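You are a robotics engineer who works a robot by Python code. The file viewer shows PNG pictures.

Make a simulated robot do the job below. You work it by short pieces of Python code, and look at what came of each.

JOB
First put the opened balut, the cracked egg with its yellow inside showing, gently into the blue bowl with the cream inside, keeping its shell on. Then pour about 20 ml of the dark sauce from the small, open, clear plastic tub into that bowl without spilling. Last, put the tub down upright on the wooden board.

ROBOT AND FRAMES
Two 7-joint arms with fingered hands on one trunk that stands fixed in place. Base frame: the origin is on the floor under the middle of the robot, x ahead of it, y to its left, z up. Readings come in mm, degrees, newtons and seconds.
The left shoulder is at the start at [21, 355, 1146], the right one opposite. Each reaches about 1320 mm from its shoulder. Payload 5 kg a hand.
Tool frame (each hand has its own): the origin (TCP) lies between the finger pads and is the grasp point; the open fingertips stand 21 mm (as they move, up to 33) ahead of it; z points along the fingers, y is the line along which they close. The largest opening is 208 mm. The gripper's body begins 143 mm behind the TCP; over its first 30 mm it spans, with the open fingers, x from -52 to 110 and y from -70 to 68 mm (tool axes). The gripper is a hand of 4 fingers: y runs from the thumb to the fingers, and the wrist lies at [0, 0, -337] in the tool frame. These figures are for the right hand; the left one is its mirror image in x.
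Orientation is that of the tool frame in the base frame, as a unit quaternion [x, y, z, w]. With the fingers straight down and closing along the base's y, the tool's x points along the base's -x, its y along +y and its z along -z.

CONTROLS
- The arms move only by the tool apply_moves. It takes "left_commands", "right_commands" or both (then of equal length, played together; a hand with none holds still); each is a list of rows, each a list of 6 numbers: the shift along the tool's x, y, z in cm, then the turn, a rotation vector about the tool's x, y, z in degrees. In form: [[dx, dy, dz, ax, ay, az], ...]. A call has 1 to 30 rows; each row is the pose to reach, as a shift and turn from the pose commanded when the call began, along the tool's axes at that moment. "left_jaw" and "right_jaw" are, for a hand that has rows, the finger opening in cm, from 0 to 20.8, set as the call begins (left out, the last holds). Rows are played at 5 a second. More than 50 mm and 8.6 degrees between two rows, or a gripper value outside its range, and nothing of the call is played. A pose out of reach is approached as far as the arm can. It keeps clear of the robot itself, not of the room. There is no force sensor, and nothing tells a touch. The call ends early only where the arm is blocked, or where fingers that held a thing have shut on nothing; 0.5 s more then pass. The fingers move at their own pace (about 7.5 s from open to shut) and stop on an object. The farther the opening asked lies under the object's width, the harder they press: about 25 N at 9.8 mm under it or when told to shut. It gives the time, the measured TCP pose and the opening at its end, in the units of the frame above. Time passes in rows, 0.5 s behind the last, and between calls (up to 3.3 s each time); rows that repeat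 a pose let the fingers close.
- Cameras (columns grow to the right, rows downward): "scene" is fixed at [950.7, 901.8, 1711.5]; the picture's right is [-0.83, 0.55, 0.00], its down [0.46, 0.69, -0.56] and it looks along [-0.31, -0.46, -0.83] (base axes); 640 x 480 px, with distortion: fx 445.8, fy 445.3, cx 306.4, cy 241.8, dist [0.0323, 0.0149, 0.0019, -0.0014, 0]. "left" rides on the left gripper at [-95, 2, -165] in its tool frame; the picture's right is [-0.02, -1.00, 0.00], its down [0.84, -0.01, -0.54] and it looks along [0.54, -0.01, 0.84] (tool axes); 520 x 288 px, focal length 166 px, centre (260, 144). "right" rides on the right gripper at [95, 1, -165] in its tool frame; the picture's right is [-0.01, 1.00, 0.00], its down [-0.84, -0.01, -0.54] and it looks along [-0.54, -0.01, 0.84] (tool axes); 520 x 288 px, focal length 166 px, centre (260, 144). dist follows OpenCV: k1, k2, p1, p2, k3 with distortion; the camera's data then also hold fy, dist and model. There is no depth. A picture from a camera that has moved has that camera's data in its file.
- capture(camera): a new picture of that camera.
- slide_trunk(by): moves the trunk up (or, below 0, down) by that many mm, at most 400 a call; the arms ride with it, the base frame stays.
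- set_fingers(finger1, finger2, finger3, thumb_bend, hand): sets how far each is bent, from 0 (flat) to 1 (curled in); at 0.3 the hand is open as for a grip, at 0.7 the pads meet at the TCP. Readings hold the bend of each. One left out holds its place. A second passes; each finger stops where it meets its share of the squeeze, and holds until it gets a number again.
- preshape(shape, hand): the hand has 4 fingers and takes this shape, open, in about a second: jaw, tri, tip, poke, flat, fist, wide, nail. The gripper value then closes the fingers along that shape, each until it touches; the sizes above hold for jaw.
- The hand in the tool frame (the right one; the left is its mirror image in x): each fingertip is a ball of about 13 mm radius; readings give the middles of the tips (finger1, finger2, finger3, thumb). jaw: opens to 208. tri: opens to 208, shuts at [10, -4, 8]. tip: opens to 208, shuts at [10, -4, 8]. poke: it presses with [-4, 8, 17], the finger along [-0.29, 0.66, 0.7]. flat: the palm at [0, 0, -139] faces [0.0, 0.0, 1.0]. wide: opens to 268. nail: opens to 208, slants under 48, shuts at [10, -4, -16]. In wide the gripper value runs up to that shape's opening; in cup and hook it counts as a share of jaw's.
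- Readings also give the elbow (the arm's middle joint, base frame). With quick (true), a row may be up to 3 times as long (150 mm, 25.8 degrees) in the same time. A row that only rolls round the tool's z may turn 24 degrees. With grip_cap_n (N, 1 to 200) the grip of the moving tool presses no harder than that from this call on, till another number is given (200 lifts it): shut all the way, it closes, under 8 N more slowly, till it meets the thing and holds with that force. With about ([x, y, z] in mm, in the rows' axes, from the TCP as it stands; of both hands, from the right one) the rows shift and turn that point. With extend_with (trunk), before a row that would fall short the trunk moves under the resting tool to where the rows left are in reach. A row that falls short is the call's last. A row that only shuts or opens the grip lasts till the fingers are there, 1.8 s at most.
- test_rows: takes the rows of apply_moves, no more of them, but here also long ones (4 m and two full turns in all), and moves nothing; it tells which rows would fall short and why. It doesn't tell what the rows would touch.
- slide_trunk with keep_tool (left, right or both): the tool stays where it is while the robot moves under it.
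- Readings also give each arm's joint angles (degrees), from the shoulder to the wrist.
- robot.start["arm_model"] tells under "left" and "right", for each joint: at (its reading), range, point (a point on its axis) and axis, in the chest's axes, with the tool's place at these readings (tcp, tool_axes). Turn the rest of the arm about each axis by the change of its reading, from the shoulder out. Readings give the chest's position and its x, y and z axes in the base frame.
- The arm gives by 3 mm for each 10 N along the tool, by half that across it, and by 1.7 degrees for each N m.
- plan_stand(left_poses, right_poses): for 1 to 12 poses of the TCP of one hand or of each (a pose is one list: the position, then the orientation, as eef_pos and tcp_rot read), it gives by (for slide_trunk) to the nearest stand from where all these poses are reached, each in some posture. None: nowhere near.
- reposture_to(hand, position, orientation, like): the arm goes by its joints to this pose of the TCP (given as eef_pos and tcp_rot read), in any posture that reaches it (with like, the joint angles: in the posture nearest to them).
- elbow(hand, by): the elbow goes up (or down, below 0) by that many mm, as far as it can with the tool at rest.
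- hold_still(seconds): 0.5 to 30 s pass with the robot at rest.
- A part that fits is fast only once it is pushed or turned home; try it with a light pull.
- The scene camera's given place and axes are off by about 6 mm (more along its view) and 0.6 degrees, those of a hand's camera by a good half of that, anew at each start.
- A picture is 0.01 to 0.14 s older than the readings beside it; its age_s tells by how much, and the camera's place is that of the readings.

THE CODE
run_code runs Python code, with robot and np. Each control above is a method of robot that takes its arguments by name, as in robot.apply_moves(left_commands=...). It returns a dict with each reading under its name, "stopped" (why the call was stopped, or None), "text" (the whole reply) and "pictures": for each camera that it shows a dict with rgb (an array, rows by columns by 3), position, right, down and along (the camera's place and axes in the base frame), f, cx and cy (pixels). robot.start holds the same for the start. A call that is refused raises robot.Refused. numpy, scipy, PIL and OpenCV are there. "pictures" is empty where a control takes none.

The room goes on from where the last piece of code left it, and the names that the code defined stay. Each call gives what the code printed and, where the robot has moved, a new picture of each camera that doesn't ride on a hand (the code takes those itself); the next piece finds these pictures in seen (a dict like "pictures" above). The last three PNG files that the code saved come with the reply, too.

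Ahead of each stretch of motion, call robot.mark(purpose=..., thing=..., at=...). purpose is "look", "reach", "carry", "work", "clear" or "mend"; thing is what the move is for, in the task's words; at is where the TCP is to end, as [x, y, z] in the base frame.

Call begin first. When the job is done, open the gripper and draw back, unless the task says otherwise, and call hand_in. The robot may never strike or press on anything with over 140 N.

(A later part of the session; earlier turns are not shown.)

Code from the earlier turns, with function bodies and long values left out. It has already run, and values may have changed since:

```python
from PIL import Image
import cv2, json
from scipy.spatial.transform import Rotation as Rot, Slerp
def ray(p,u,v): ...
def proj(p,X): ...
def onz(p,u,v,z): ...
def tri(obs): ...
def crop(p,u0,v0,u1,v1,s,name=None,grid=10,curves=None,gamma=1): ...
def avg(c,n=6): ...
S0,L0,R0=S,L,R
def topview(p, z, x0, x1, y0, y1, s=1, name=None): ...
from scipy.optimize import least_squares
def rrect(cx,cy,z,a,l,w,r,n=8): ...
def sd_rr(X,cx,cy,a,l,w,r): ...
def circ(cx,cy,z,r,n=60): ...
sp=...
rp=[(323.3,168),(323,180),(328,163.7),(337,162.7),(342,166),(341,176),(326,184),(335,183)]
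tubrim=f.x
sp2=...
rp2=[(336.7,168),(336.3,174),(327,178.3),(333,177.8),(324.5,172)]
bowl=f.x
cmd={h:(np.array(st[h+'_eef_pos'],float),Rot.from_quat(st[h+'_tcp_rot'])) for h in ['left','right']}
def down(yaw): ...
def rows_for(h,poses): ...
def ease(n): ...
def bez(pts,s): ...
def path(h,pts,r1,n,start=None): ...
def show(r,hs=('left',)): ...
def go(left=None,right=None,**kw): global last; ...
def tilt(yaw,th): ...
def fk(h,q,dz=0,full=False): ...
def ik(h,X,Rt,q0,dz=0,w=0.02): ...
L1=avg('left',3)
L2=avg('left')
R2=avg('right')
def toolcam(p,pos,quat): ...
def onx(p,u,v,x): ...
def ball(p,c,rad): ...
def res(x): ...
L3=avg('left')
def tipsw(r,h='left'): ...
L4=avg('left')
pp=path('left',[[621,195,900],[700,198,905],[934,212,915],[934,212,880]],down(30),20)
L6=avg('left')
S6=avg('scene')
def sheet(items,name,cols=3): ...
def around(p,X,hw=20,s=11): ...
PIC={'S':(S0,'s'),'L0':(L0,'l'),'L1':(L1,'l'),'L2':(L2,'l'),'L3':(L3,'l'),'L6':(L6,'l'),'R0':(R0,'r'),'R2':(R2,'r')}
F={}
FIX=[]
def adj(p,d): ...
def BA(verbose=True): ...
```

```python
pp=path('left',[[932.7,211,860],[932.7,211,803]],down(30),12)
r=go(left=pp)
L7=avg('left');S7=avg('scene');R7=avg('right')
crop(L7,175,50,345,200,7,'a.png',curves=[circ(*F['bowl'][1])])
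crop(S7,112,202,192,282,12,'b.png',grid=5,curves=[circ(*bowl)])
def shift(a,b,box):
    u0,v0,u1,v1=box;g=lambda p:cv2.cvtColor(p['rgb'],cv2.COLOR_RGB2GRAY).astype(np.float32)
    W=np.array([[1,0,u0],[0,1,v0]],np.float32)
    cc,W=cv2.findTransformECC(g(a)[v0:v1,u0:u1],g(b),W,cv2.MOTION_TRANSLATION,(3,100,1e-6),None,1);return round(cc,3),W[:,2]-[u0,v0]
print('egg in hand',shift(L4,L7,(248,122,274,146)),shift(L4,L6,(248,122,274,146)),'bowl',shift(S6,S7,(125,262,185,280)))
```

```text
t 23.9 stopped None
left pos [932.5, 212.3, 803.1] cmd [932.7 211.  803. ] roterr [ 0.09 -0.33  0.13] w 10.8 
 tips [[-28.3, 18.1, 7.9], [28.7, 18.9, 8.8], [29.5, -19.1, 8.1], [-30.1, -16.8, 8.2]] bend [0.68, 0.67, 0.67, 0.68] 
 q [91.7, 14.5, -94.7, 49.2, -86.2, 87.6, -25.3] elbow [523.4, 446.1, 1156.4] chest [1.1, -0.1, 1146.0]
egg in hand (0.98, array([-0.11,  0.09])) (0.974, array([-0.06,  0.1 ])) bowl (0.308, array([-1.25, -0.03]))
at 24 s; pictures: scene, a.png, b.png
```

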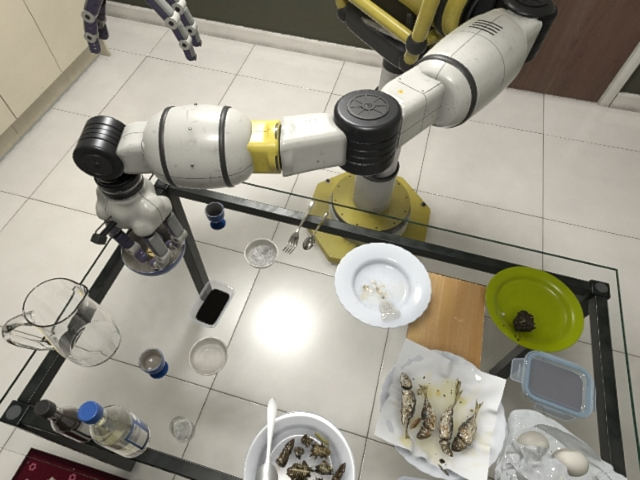

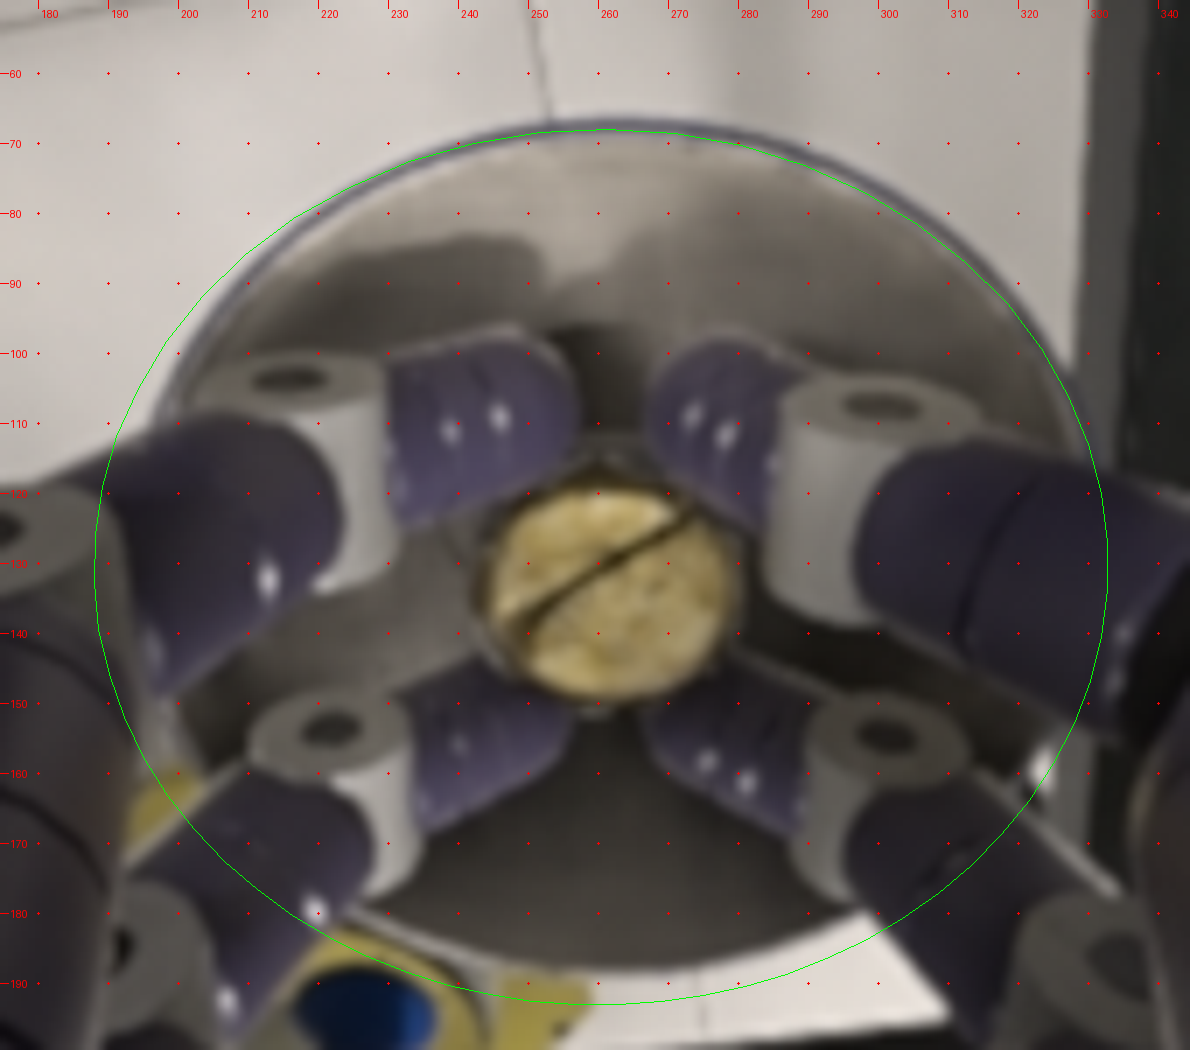

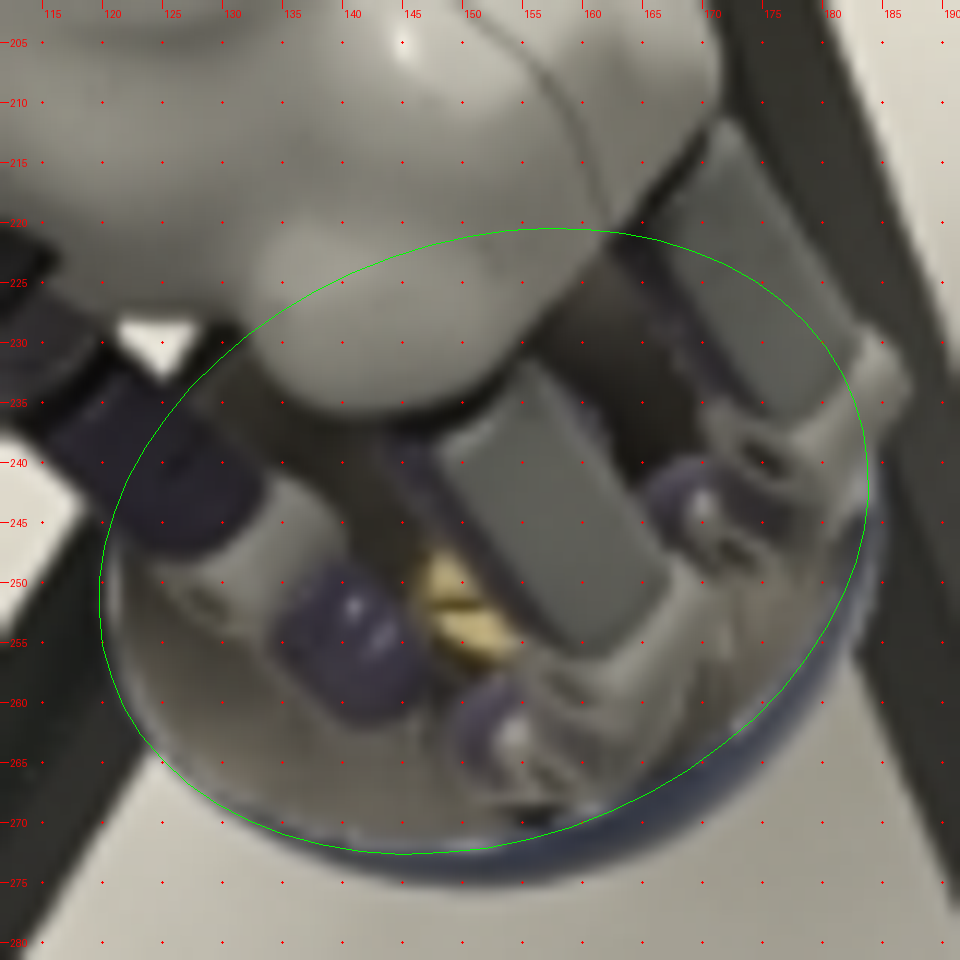

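```python
PIC['L7']=(L7,'l')
F['bowl'][2]['L7']=[(195.3,110),(201,97),(212,84.5),(230,72.5),(248,67),(263,66),(280,68),(298,75.5),(315,88),(328,104),(225,180.5),(243,187),(263,189),(283,186),(298,180.5)]
F['cuprim'][2]['L6']=[(228.3,188.2)]
C,MOUNT=BA()
for n in ['L3','L6','L7']:
    pm=adj(PIC[n][0],MOUNT['l']);print(n,C[n]['position'],pm['position'])
print(down(30).inv().apply(np.r_[F['bowl'][1][:3]]-C['L7']['position']),down(30).inv().apply(F['eggtop'][1]-C['L3']['position']))
```

```text
rms 0.5612726672851361
[[-2.23 -4.75 -5.11 -0.05  0.15 -0.45]
 [ 0.47  1.18 -2.92 -0.27 -0.12 -0.05]
 [-0.18 -1.02 -1.32  0.18 -0.05 -0.1 ]]
corner [ 799.31 -107.81  746.1 ] +- [1.13 1.95 2.24]
cap [822.41 -42.6  738.44] +- [1.1  1.83 2.2 ]
cuprim [759.34 184.56 811.35] +- [0.95 1.43 1.89]
cupfoot [759.11 185.1  749.29  20.49] +- [1.02 1.54 2.11 0.46]
bowl [932.98 210.32 817.48  74.63] +- [1.06 1.48 1.88 0.3 ]
ring [932.81 210.09 758.37  34.7 ] +- [1.19 1.67 2.3  0.64]
tub [880.19 401.97 777.85  33.77 111.33  75.48  17.94] +- [1.17 1.51 2.16 0.56 0.7  0.87 1.37]
sauce [881.   400.37 758.89  34.82  87.55  52.14  12.1 ] +- [1.25 1.56 2.59 0.92 0.87 1.95 1.66]
eggtop [618.53 192.32 791.24] +- [1.05 1.47 2.13]
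L3 [703.28 245.09 960.04] [702.86 244.7  960.39]
L6 [1015.    260.24 1047.25] [1014.64  260.69 1047.39]
L7 [1013.92  260.71  969.98] [1014.23  260.3   969.19]
[ 95.3   -3.17 152.5 ] [ 99.78  -3.32 168.8 ]
at 24 s; pictures: none, as the robot has not moved
```

```python
r=go(left=[(np.array([933.2,210.2,801.5]),down(30))])
L8=avg('left',3);print('egg in hand',shift(L7,L8,(248,122,274,146)))
robot.mark(purpose='clear',thing='opened balut',at=[933,210,865])
r=go(left=[cmd['left']]*3+path('left',[[933.2,210.2,815],[933.2,210.2,865]],down(30),7),left_jaw=1.9)
L9=avg('left');S9=avg('scene');R9=avg('right')
crop(L9,175,40,345,190,7,'a.png')
crop(S9,112,202,192,282,12,'b.png',grid=5,curves=[circ(*bowl)])
```

```text
t 24.6 stopped None
left pos [933.5, 210.6, 801.4] cmd [933.2 210.2 801.5] roterr [ 0.06 -0.22  0.13] w 10.7 
 tips [[-28.3, 18.1, 7.9], [28.7, 18.9, 8.8], [28.8, -19.3, 8.7], [-30.1, -16.8, 8.2]] bend [0.68, 0.67, 0.68, 0.68] 
 q [91.6, 14.4, -94.6, 49.0, -86.2, 87.5, -25.4] elbow [524.7, 445.1, 1157.1] chest [1.1, -0.1, 1146.0]
egg in hand (0.993, array([-0.05,  0.04]))
t 27.3 stopped None
left pos [933.4, 209.0, 865.7] cmd [933.2 210.2 865. ] roterr [-0.02 -0.36  0.02] w 19.7 
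 tips [[-28.8, 22.2, 7.4], [29.0, 23.2, 8.3], [29.4, -23.0, 8.8], [-29.7, -21.4, 7.1]] bend [0.66, 0.66, 0.66, 0.66] 
 q [95.1, 14.2, -93.4, 48.4, -85.0, 91.2, -25.7] elbow [519.9, 443.9, 1185.5] chest [1.0, -0.2, 1146.0]
at 27 s; pictures: scene, a.png, b.png
```

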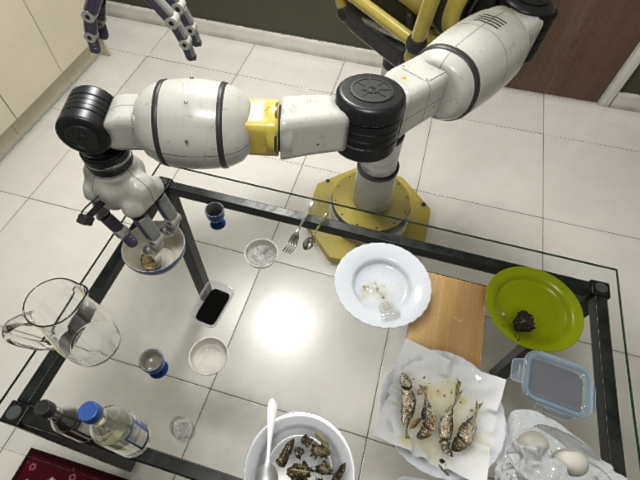

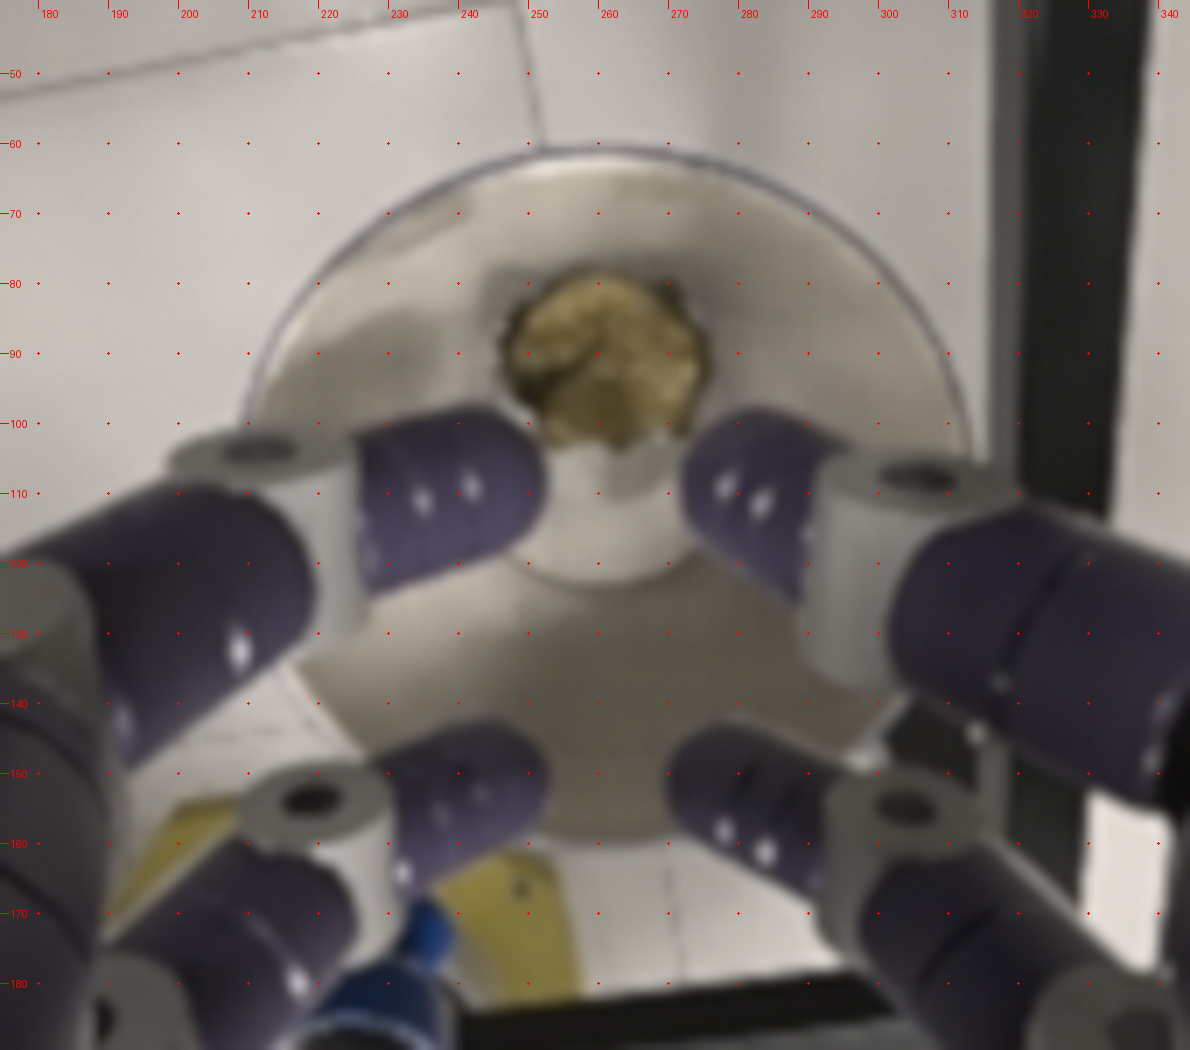

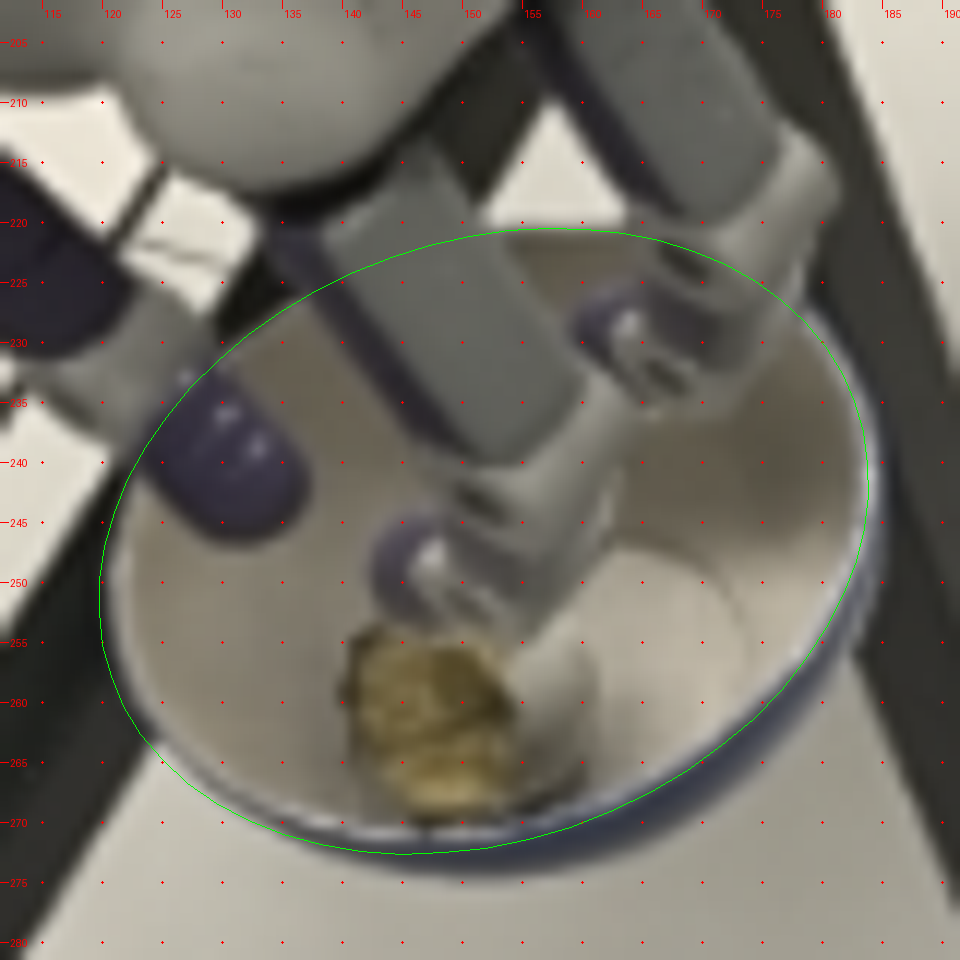

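```python
robot.mark(purpose='reach',thing='clear plastic tub of dark sauce',at=[880,402,772])
r=go(left=path('left',[[925,250,885],[880,402,890],[880,402,840]],down(34),12),left_jaw=9.8)
L10=avg('left');S10=avg('scene');R10=avg('right')
L10c=adj(L10,MOUNT['l'])
crop(L10c,0,0,520,288,3,'a.png',grid=50,curves=[circ(*F['bowl'][1])])
crop(L10c,215,55,305,145,12,'b.png',grid=5)
crop(S10,112,202,192,282,12,'c.png',grid=5,curves=[circ(*bowl)])
```

```text
t 30.0 stopped None
left pos [880.8, 402.2, 840.9] cmd [880. 402. 840.] roterr [ 0.03 -0.11 -0.06] w 96.8 
 tips [[-28.8, 61.0, 7.8], [29.4, 60.5, 8.7], [28.5, -62.4, 9.3], [-29.9, -60.6, 7.7]] bend [0.51, 0.51, 0.51, 0.51] 
 q [94.8, 34.8, -94.8, 66.4, -85.8, 89.5, -24.7] elbow [458.9, 615.1, 1178.2] chest [0.2, 0.4, 1145.9]
at 30 s; pictures: scene, a.png, b.png, c.png
```

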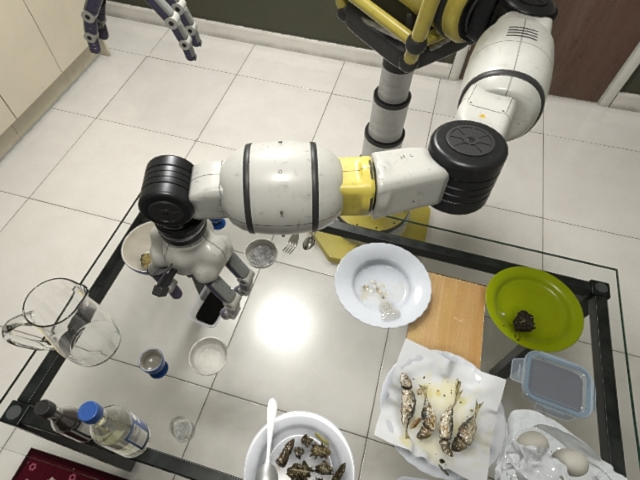

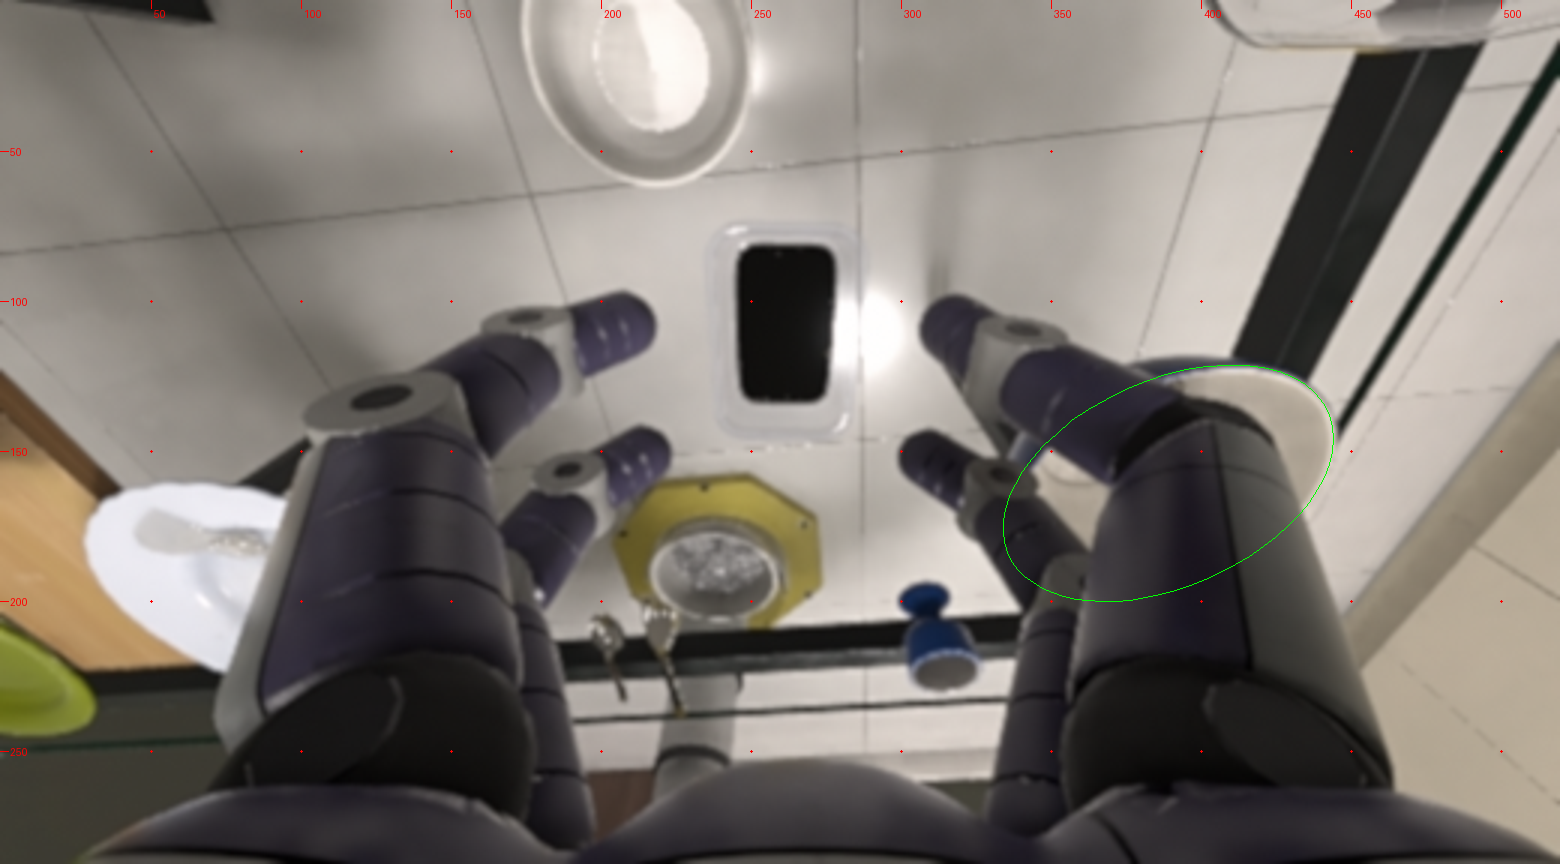

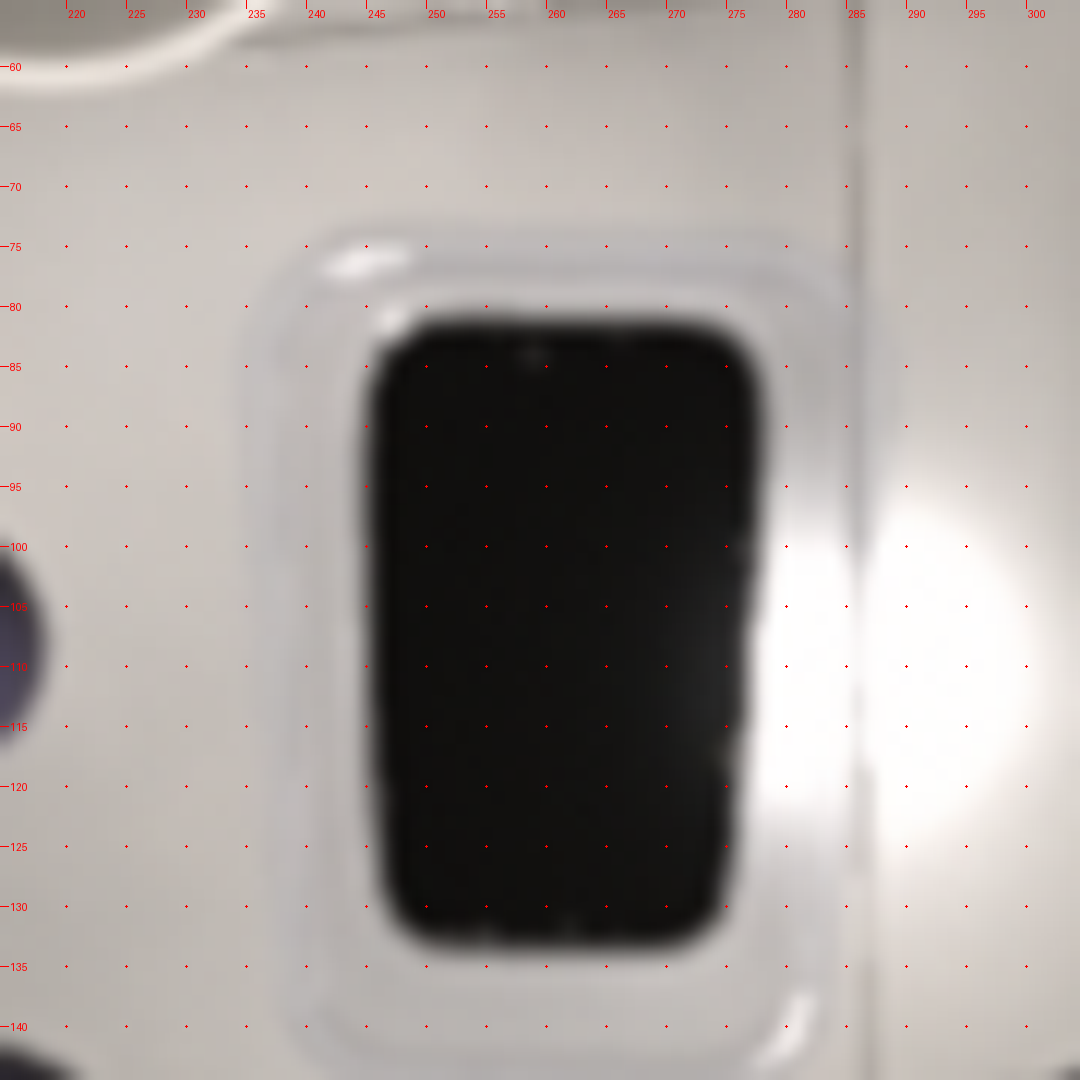

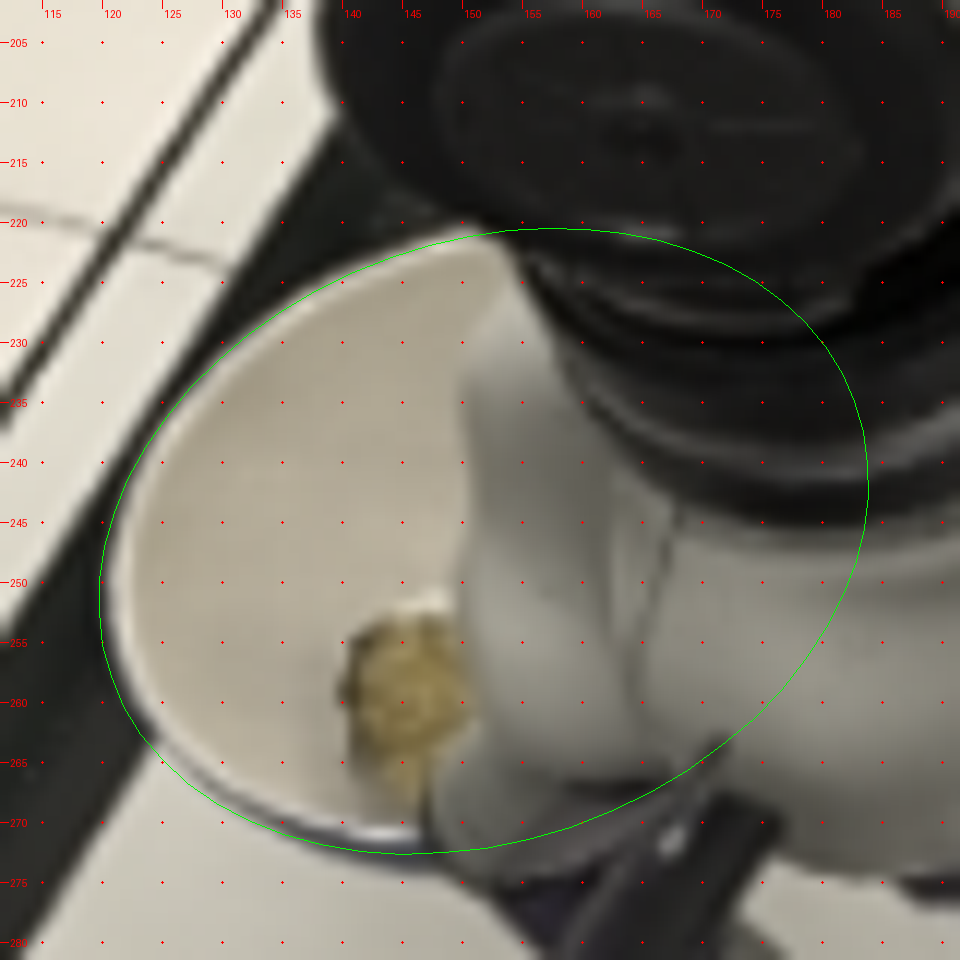

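```python
def enh(p,box,lo=2,hi=98,mode='g'):
    a=p['rgb'].astype(float);u0,v0,u1,v1=box
    g=a.mean(2) if mode=='g' else (a[...,2]-a[...,0])/(a.mean(2)+30)
    m=a.mean(2)[v0:v1,u0:u1]>120
    l,h=np.percentile(g[v0:v1,u0:u1][m],[lo,hi]);q=dict(p)
    q['rgb']=np.repeat((np.clip((g-l)/(h-l),0,1)*255).astype(np.uint8)[...,None],3,2);return q
L10=avg('left',16)
box=(225,65,297,155)
sheet([(enh(L10,box,3,85),*box,11),(enh(L10,box,mode='b'),*box,11)],'a.png',cols=2)
sheet([around(L10,[759,185,780],24,14),around(L10,[520,300,752],24,14)],'b.png',cols=2)
g=L10['rgb'].mean(2);print(g[92,230:292].round());print(g[68:152,260].round())
sheet([around(p,[520,300,752],24,10) for p in [S10,L0,L1,R0,L6,L3]],'c.png')
```

```text
[199. 199. 199. 200. 197. 192. 192. 191. 185. 186. 185. 184. 185. 182. 154.  96.  37.  13.  14.  15.  15.  15.  15.  15.  15.  15.  15.  15.  15.  15.  15.
  16.  16.  16.  16.  16.  16.  16.  17.  17.  17.  17.  18.  18.  18.  18.  17.  37.  98. 158. 186. 191. 189. 189. 190. 184. 176. 191. 202. 208. 212. 213.]
[191. 193. 193. 194. 196. 192. 187. 187. 183. 179. 184. 191. 173. 113.  42.  19.  25.  21.  16.  15.  15.  15.  15.  15.  15.  16.  15.  16.  16.  16.  16.
  16.  16.  16.  16.  17.  16.  16.  17.  17.  17.  17.  17.  17.  17.  17.  17.  17.  17.  17.  17.  16.  16.  17.  17.  17.  17.  17.  16.  16.  16.  16.
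  16.  16.  20.  51. 115. 170. 186. 184. 183. 183. 183. 183. 178. 175. 177. 179. 183. 189. 193. 198. 197. 195.]
at 30 s; pictures: a.png, b.png, c.png
```

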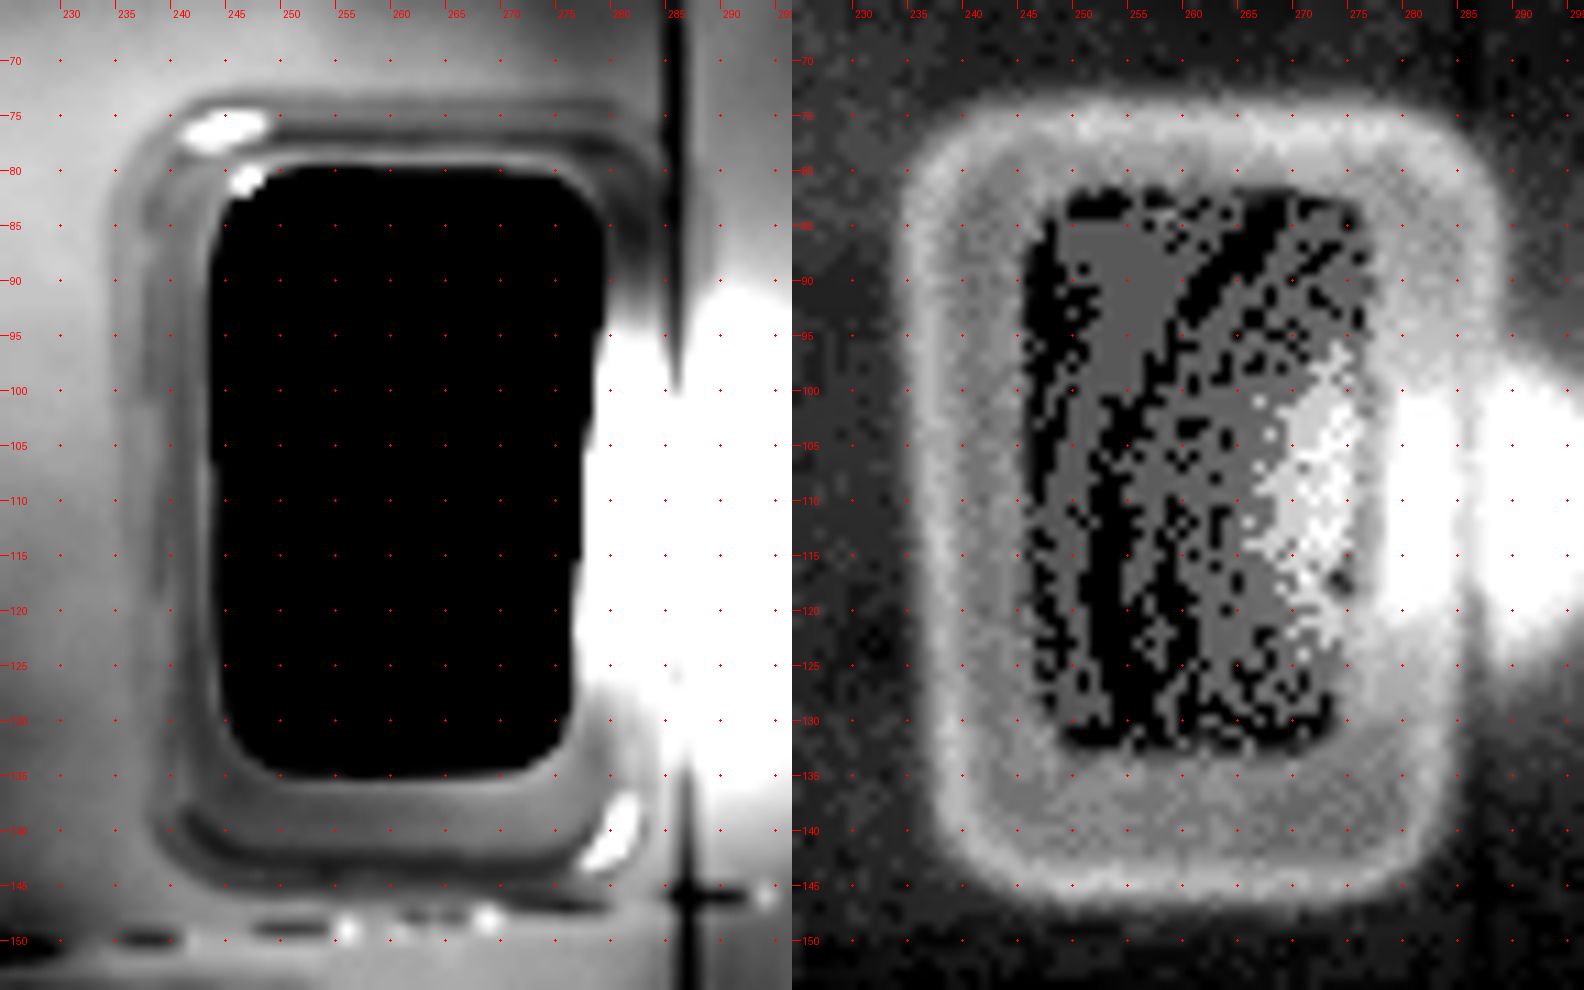

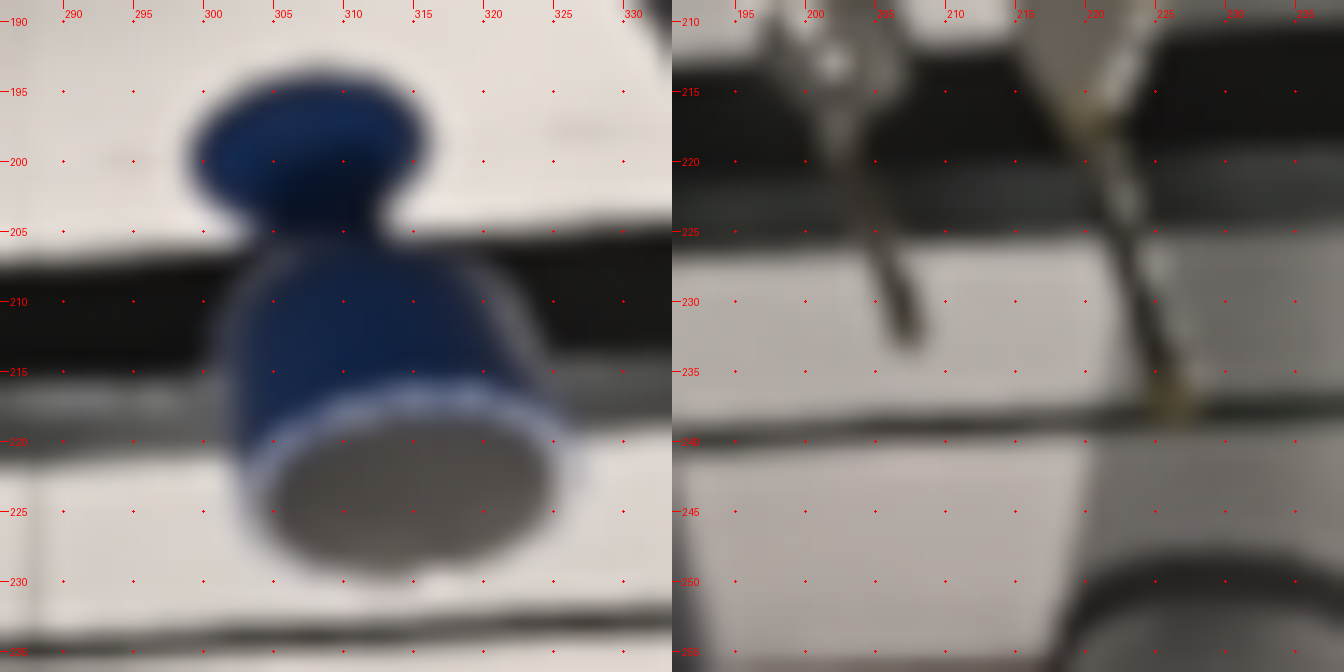

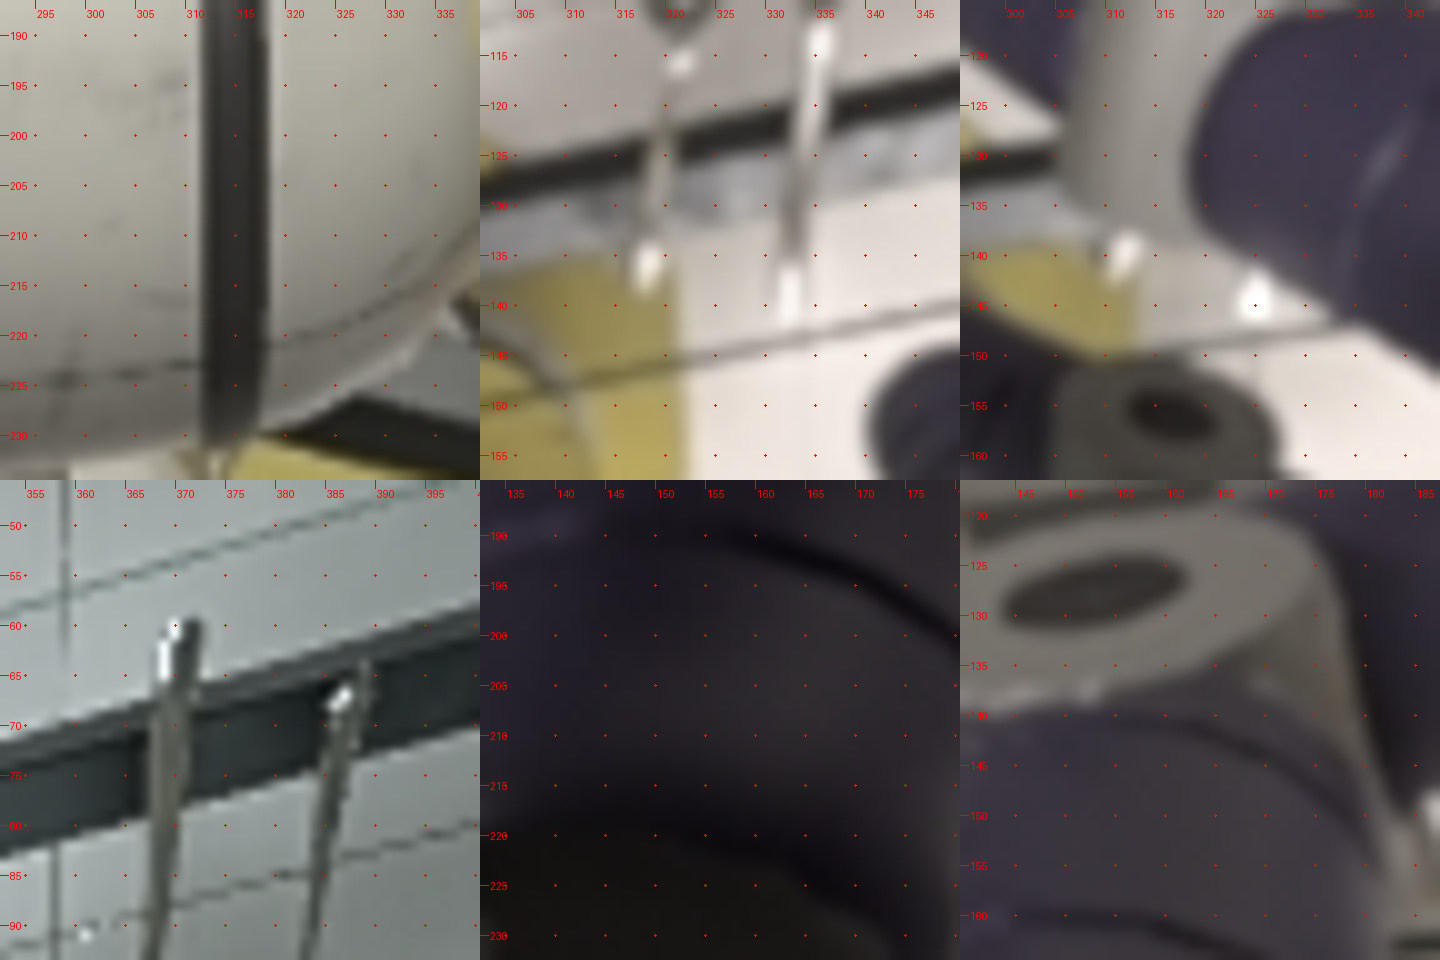

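```python
from scipy import ndimage as ndi
def contour(p,seed,thr=100,step=3,s=8,hw=90):
    u0,v0=max(seed[0]-hw,0),max(seed[1]-hw,0)
    g=p['rgb'].max(2).astype(np.float32)[v0:seed[1]+hw,u0:seed[0]+hw];G=cv2.resize(g,None,fx=s,fy=s,interpolation=cv2.INTER_LINEAR)
    lab,_=ndi.label(G<thr);m=(lab==lab[(seed[1]-v0)*s,(seed[0]-u0)*s]).astype(np.uint8)
    c=max(cv2.findContours(m,cv2.RETR_EXTERNAL,cv2.CHAIN_APPROX_NONE)[0],key=len)[:,0]
    return (c[::step*s]+.5)/s-.5+[u0,v0]
PIC['L10']=(L10,'l')
F['tub'][2]['L10']=[(250,73.1),(260,73.1),(272,73.2),(283,75.2),(288.6,83),(288.8,92),(234,86),(234.6,100),(235.8,118),(237.2,135),(239.5,143),(250,146.6),(270,146.6),(281,143.8),(284.8,132),(238,76.5)]
F['tubin']=['rr',[880,402,778,34,101,65,13],{'L10':[(255,77.4),(270,77.5),(238,88),(238.3,100),(239.3,118),(240.3,134),(242.3,140.7),(252,143),(268,143),(281.3,132),(279,140.5),(240.5,79.8),(285,90),(282,80)],
  'L6':[(105,30.5),(120,30),(132,29.7),(98.8,36),(103.5,50),(111.3,66.5),(121,86),(128,99),(137,104.5),(155,104)]}]
F['sauce'][2]['L10']=[tuple(q) for q in contour(L10,(260,105),step=6) if not(q[0]<250 and q[1]<85) and not (q[0]>270 and 98<q[1]<124)]
F['cuprim'][2]['L10']=[(314.7,223.6)]
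F['cupfoot'][2]['L10']=[(298.8,200),(302,195.2),(308.5,193.2),(314,195),(316.4,199),(300.3,203)]
F['forkend']=['pt',[510,265,752],{'L10':[(226.6,239.2)],'L0':[(332.4,142.3)],'R0':[(371.5,59.3)]}]
F['spoonend']=['pt',[500,319,752],{'L10':[(207.6,233.8)],'L0':[(317.8,138.8)],'R0':[(388.2,63.5)],'S':[(327,212.8)]}]
C,MOUNT=BA()
print(C['L10']['position'],adj(L10,MOUNT['l'])['position'])
```

```text
rms 0.6096602669631864
[[-3.62 -4.75 -6.63 -0.05  0.23 -0.56]
 [ 0.06  1.19 -2.29 -0.16 -0.17  0.01]
 [-0.42 -0.79 -2.17  0.24 -0.03 -0.05]]
corner [ 799.25 -108.24  744.43] +- [1.08 1.83 2.07]
cap [822.43 -42.8  736.98] +- [1.05 1.74 2.07]
cuprim [759.35 184.92 810.19] +- [0.89 1.36 1.75]
cupfoot [759.07 185.3  749.03  20.5 ] +- [0.96 1.46 1.91 0.37]
bowl [933.08 210.57 816.8   74.59] +- [0.98 1.41 1.78 0.29]
ring [932.96 210.31 757.73  34.64] +- [1.12 1.6  2.19 0.64]
tub [880.53 402.16 777.49  33.85 112.19  74.95  17.58] +- [1.07 1.39 1.98 0.42 0.61 0.61 1.  ]
sauce [880.87 401.71 759.12  33.86  86.33  49.05  11.56] +- [1.11 1.42 2.13 0.58 0.62 0.65 1.17]
eggtop [618.34 192.83 791.1 ] +- [1.02 1.41 2.06]
tubin [881.05 402.34 777.07  33.72 102.03  64.26  13.26] +- [1.13 1.42 2.15 0.5  0.78 0.82 1.13]
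forkend [503.17 260.5  753.91] +- [1.33 1.62 2.08]
spoonend [491.66 314.23 750.17] +- [1.29 1.54 2.06]
[ 958.67  456.79 1006.37] [ 959.42  456.48 1006.17]
at 30 s; pictures: none, as the robot has not moved
```

```python
r=go(left=path('left',[[880.7,402,772.5]],down(34),7))
L11=avg('left',16);S11=avg('scene');R11=avg('right')
L11c=adj(L11,MOUNT['l'])
box=(185,70,335,190)
crop(L11c,*box,8,'a.png',curves=[rrect(*F['tub'][1]),rrect(*F['sauce'][1])])
box=(215,75,305,185)
sheet([(enh(L11,box,3,85),*box,10),(enh(L11,box,mode='b'),*box,10)],'b.png',cols=2)
crop(S11,165,265,260,345,12,'c.png',grid=5)
```

```text
t 31.7 stopped None
left pos [879.2, 401.1, 774.4] cmd [880.7 402.  772.5] roterr [ 0.03 -0.11 -0.06] w 96.8 
 tips [[-28.8, 61.0, 7.8], [29.3, 62.4, 8.7], [28.5, -62.4, 9.3], [-29.9, -60.6, 7.7]] bend [0.51, 0.51, 0.51, 0.51] 
 q [90.7, 34.8, -95.4, 66.4, -87.6, 85.5, -24.6] elbow [457.6, 615.8, 1145.1] chest [0.1, 0.3, 1146.0]
at 32 s; pictures: scene, a.png, b.png, c.png
```

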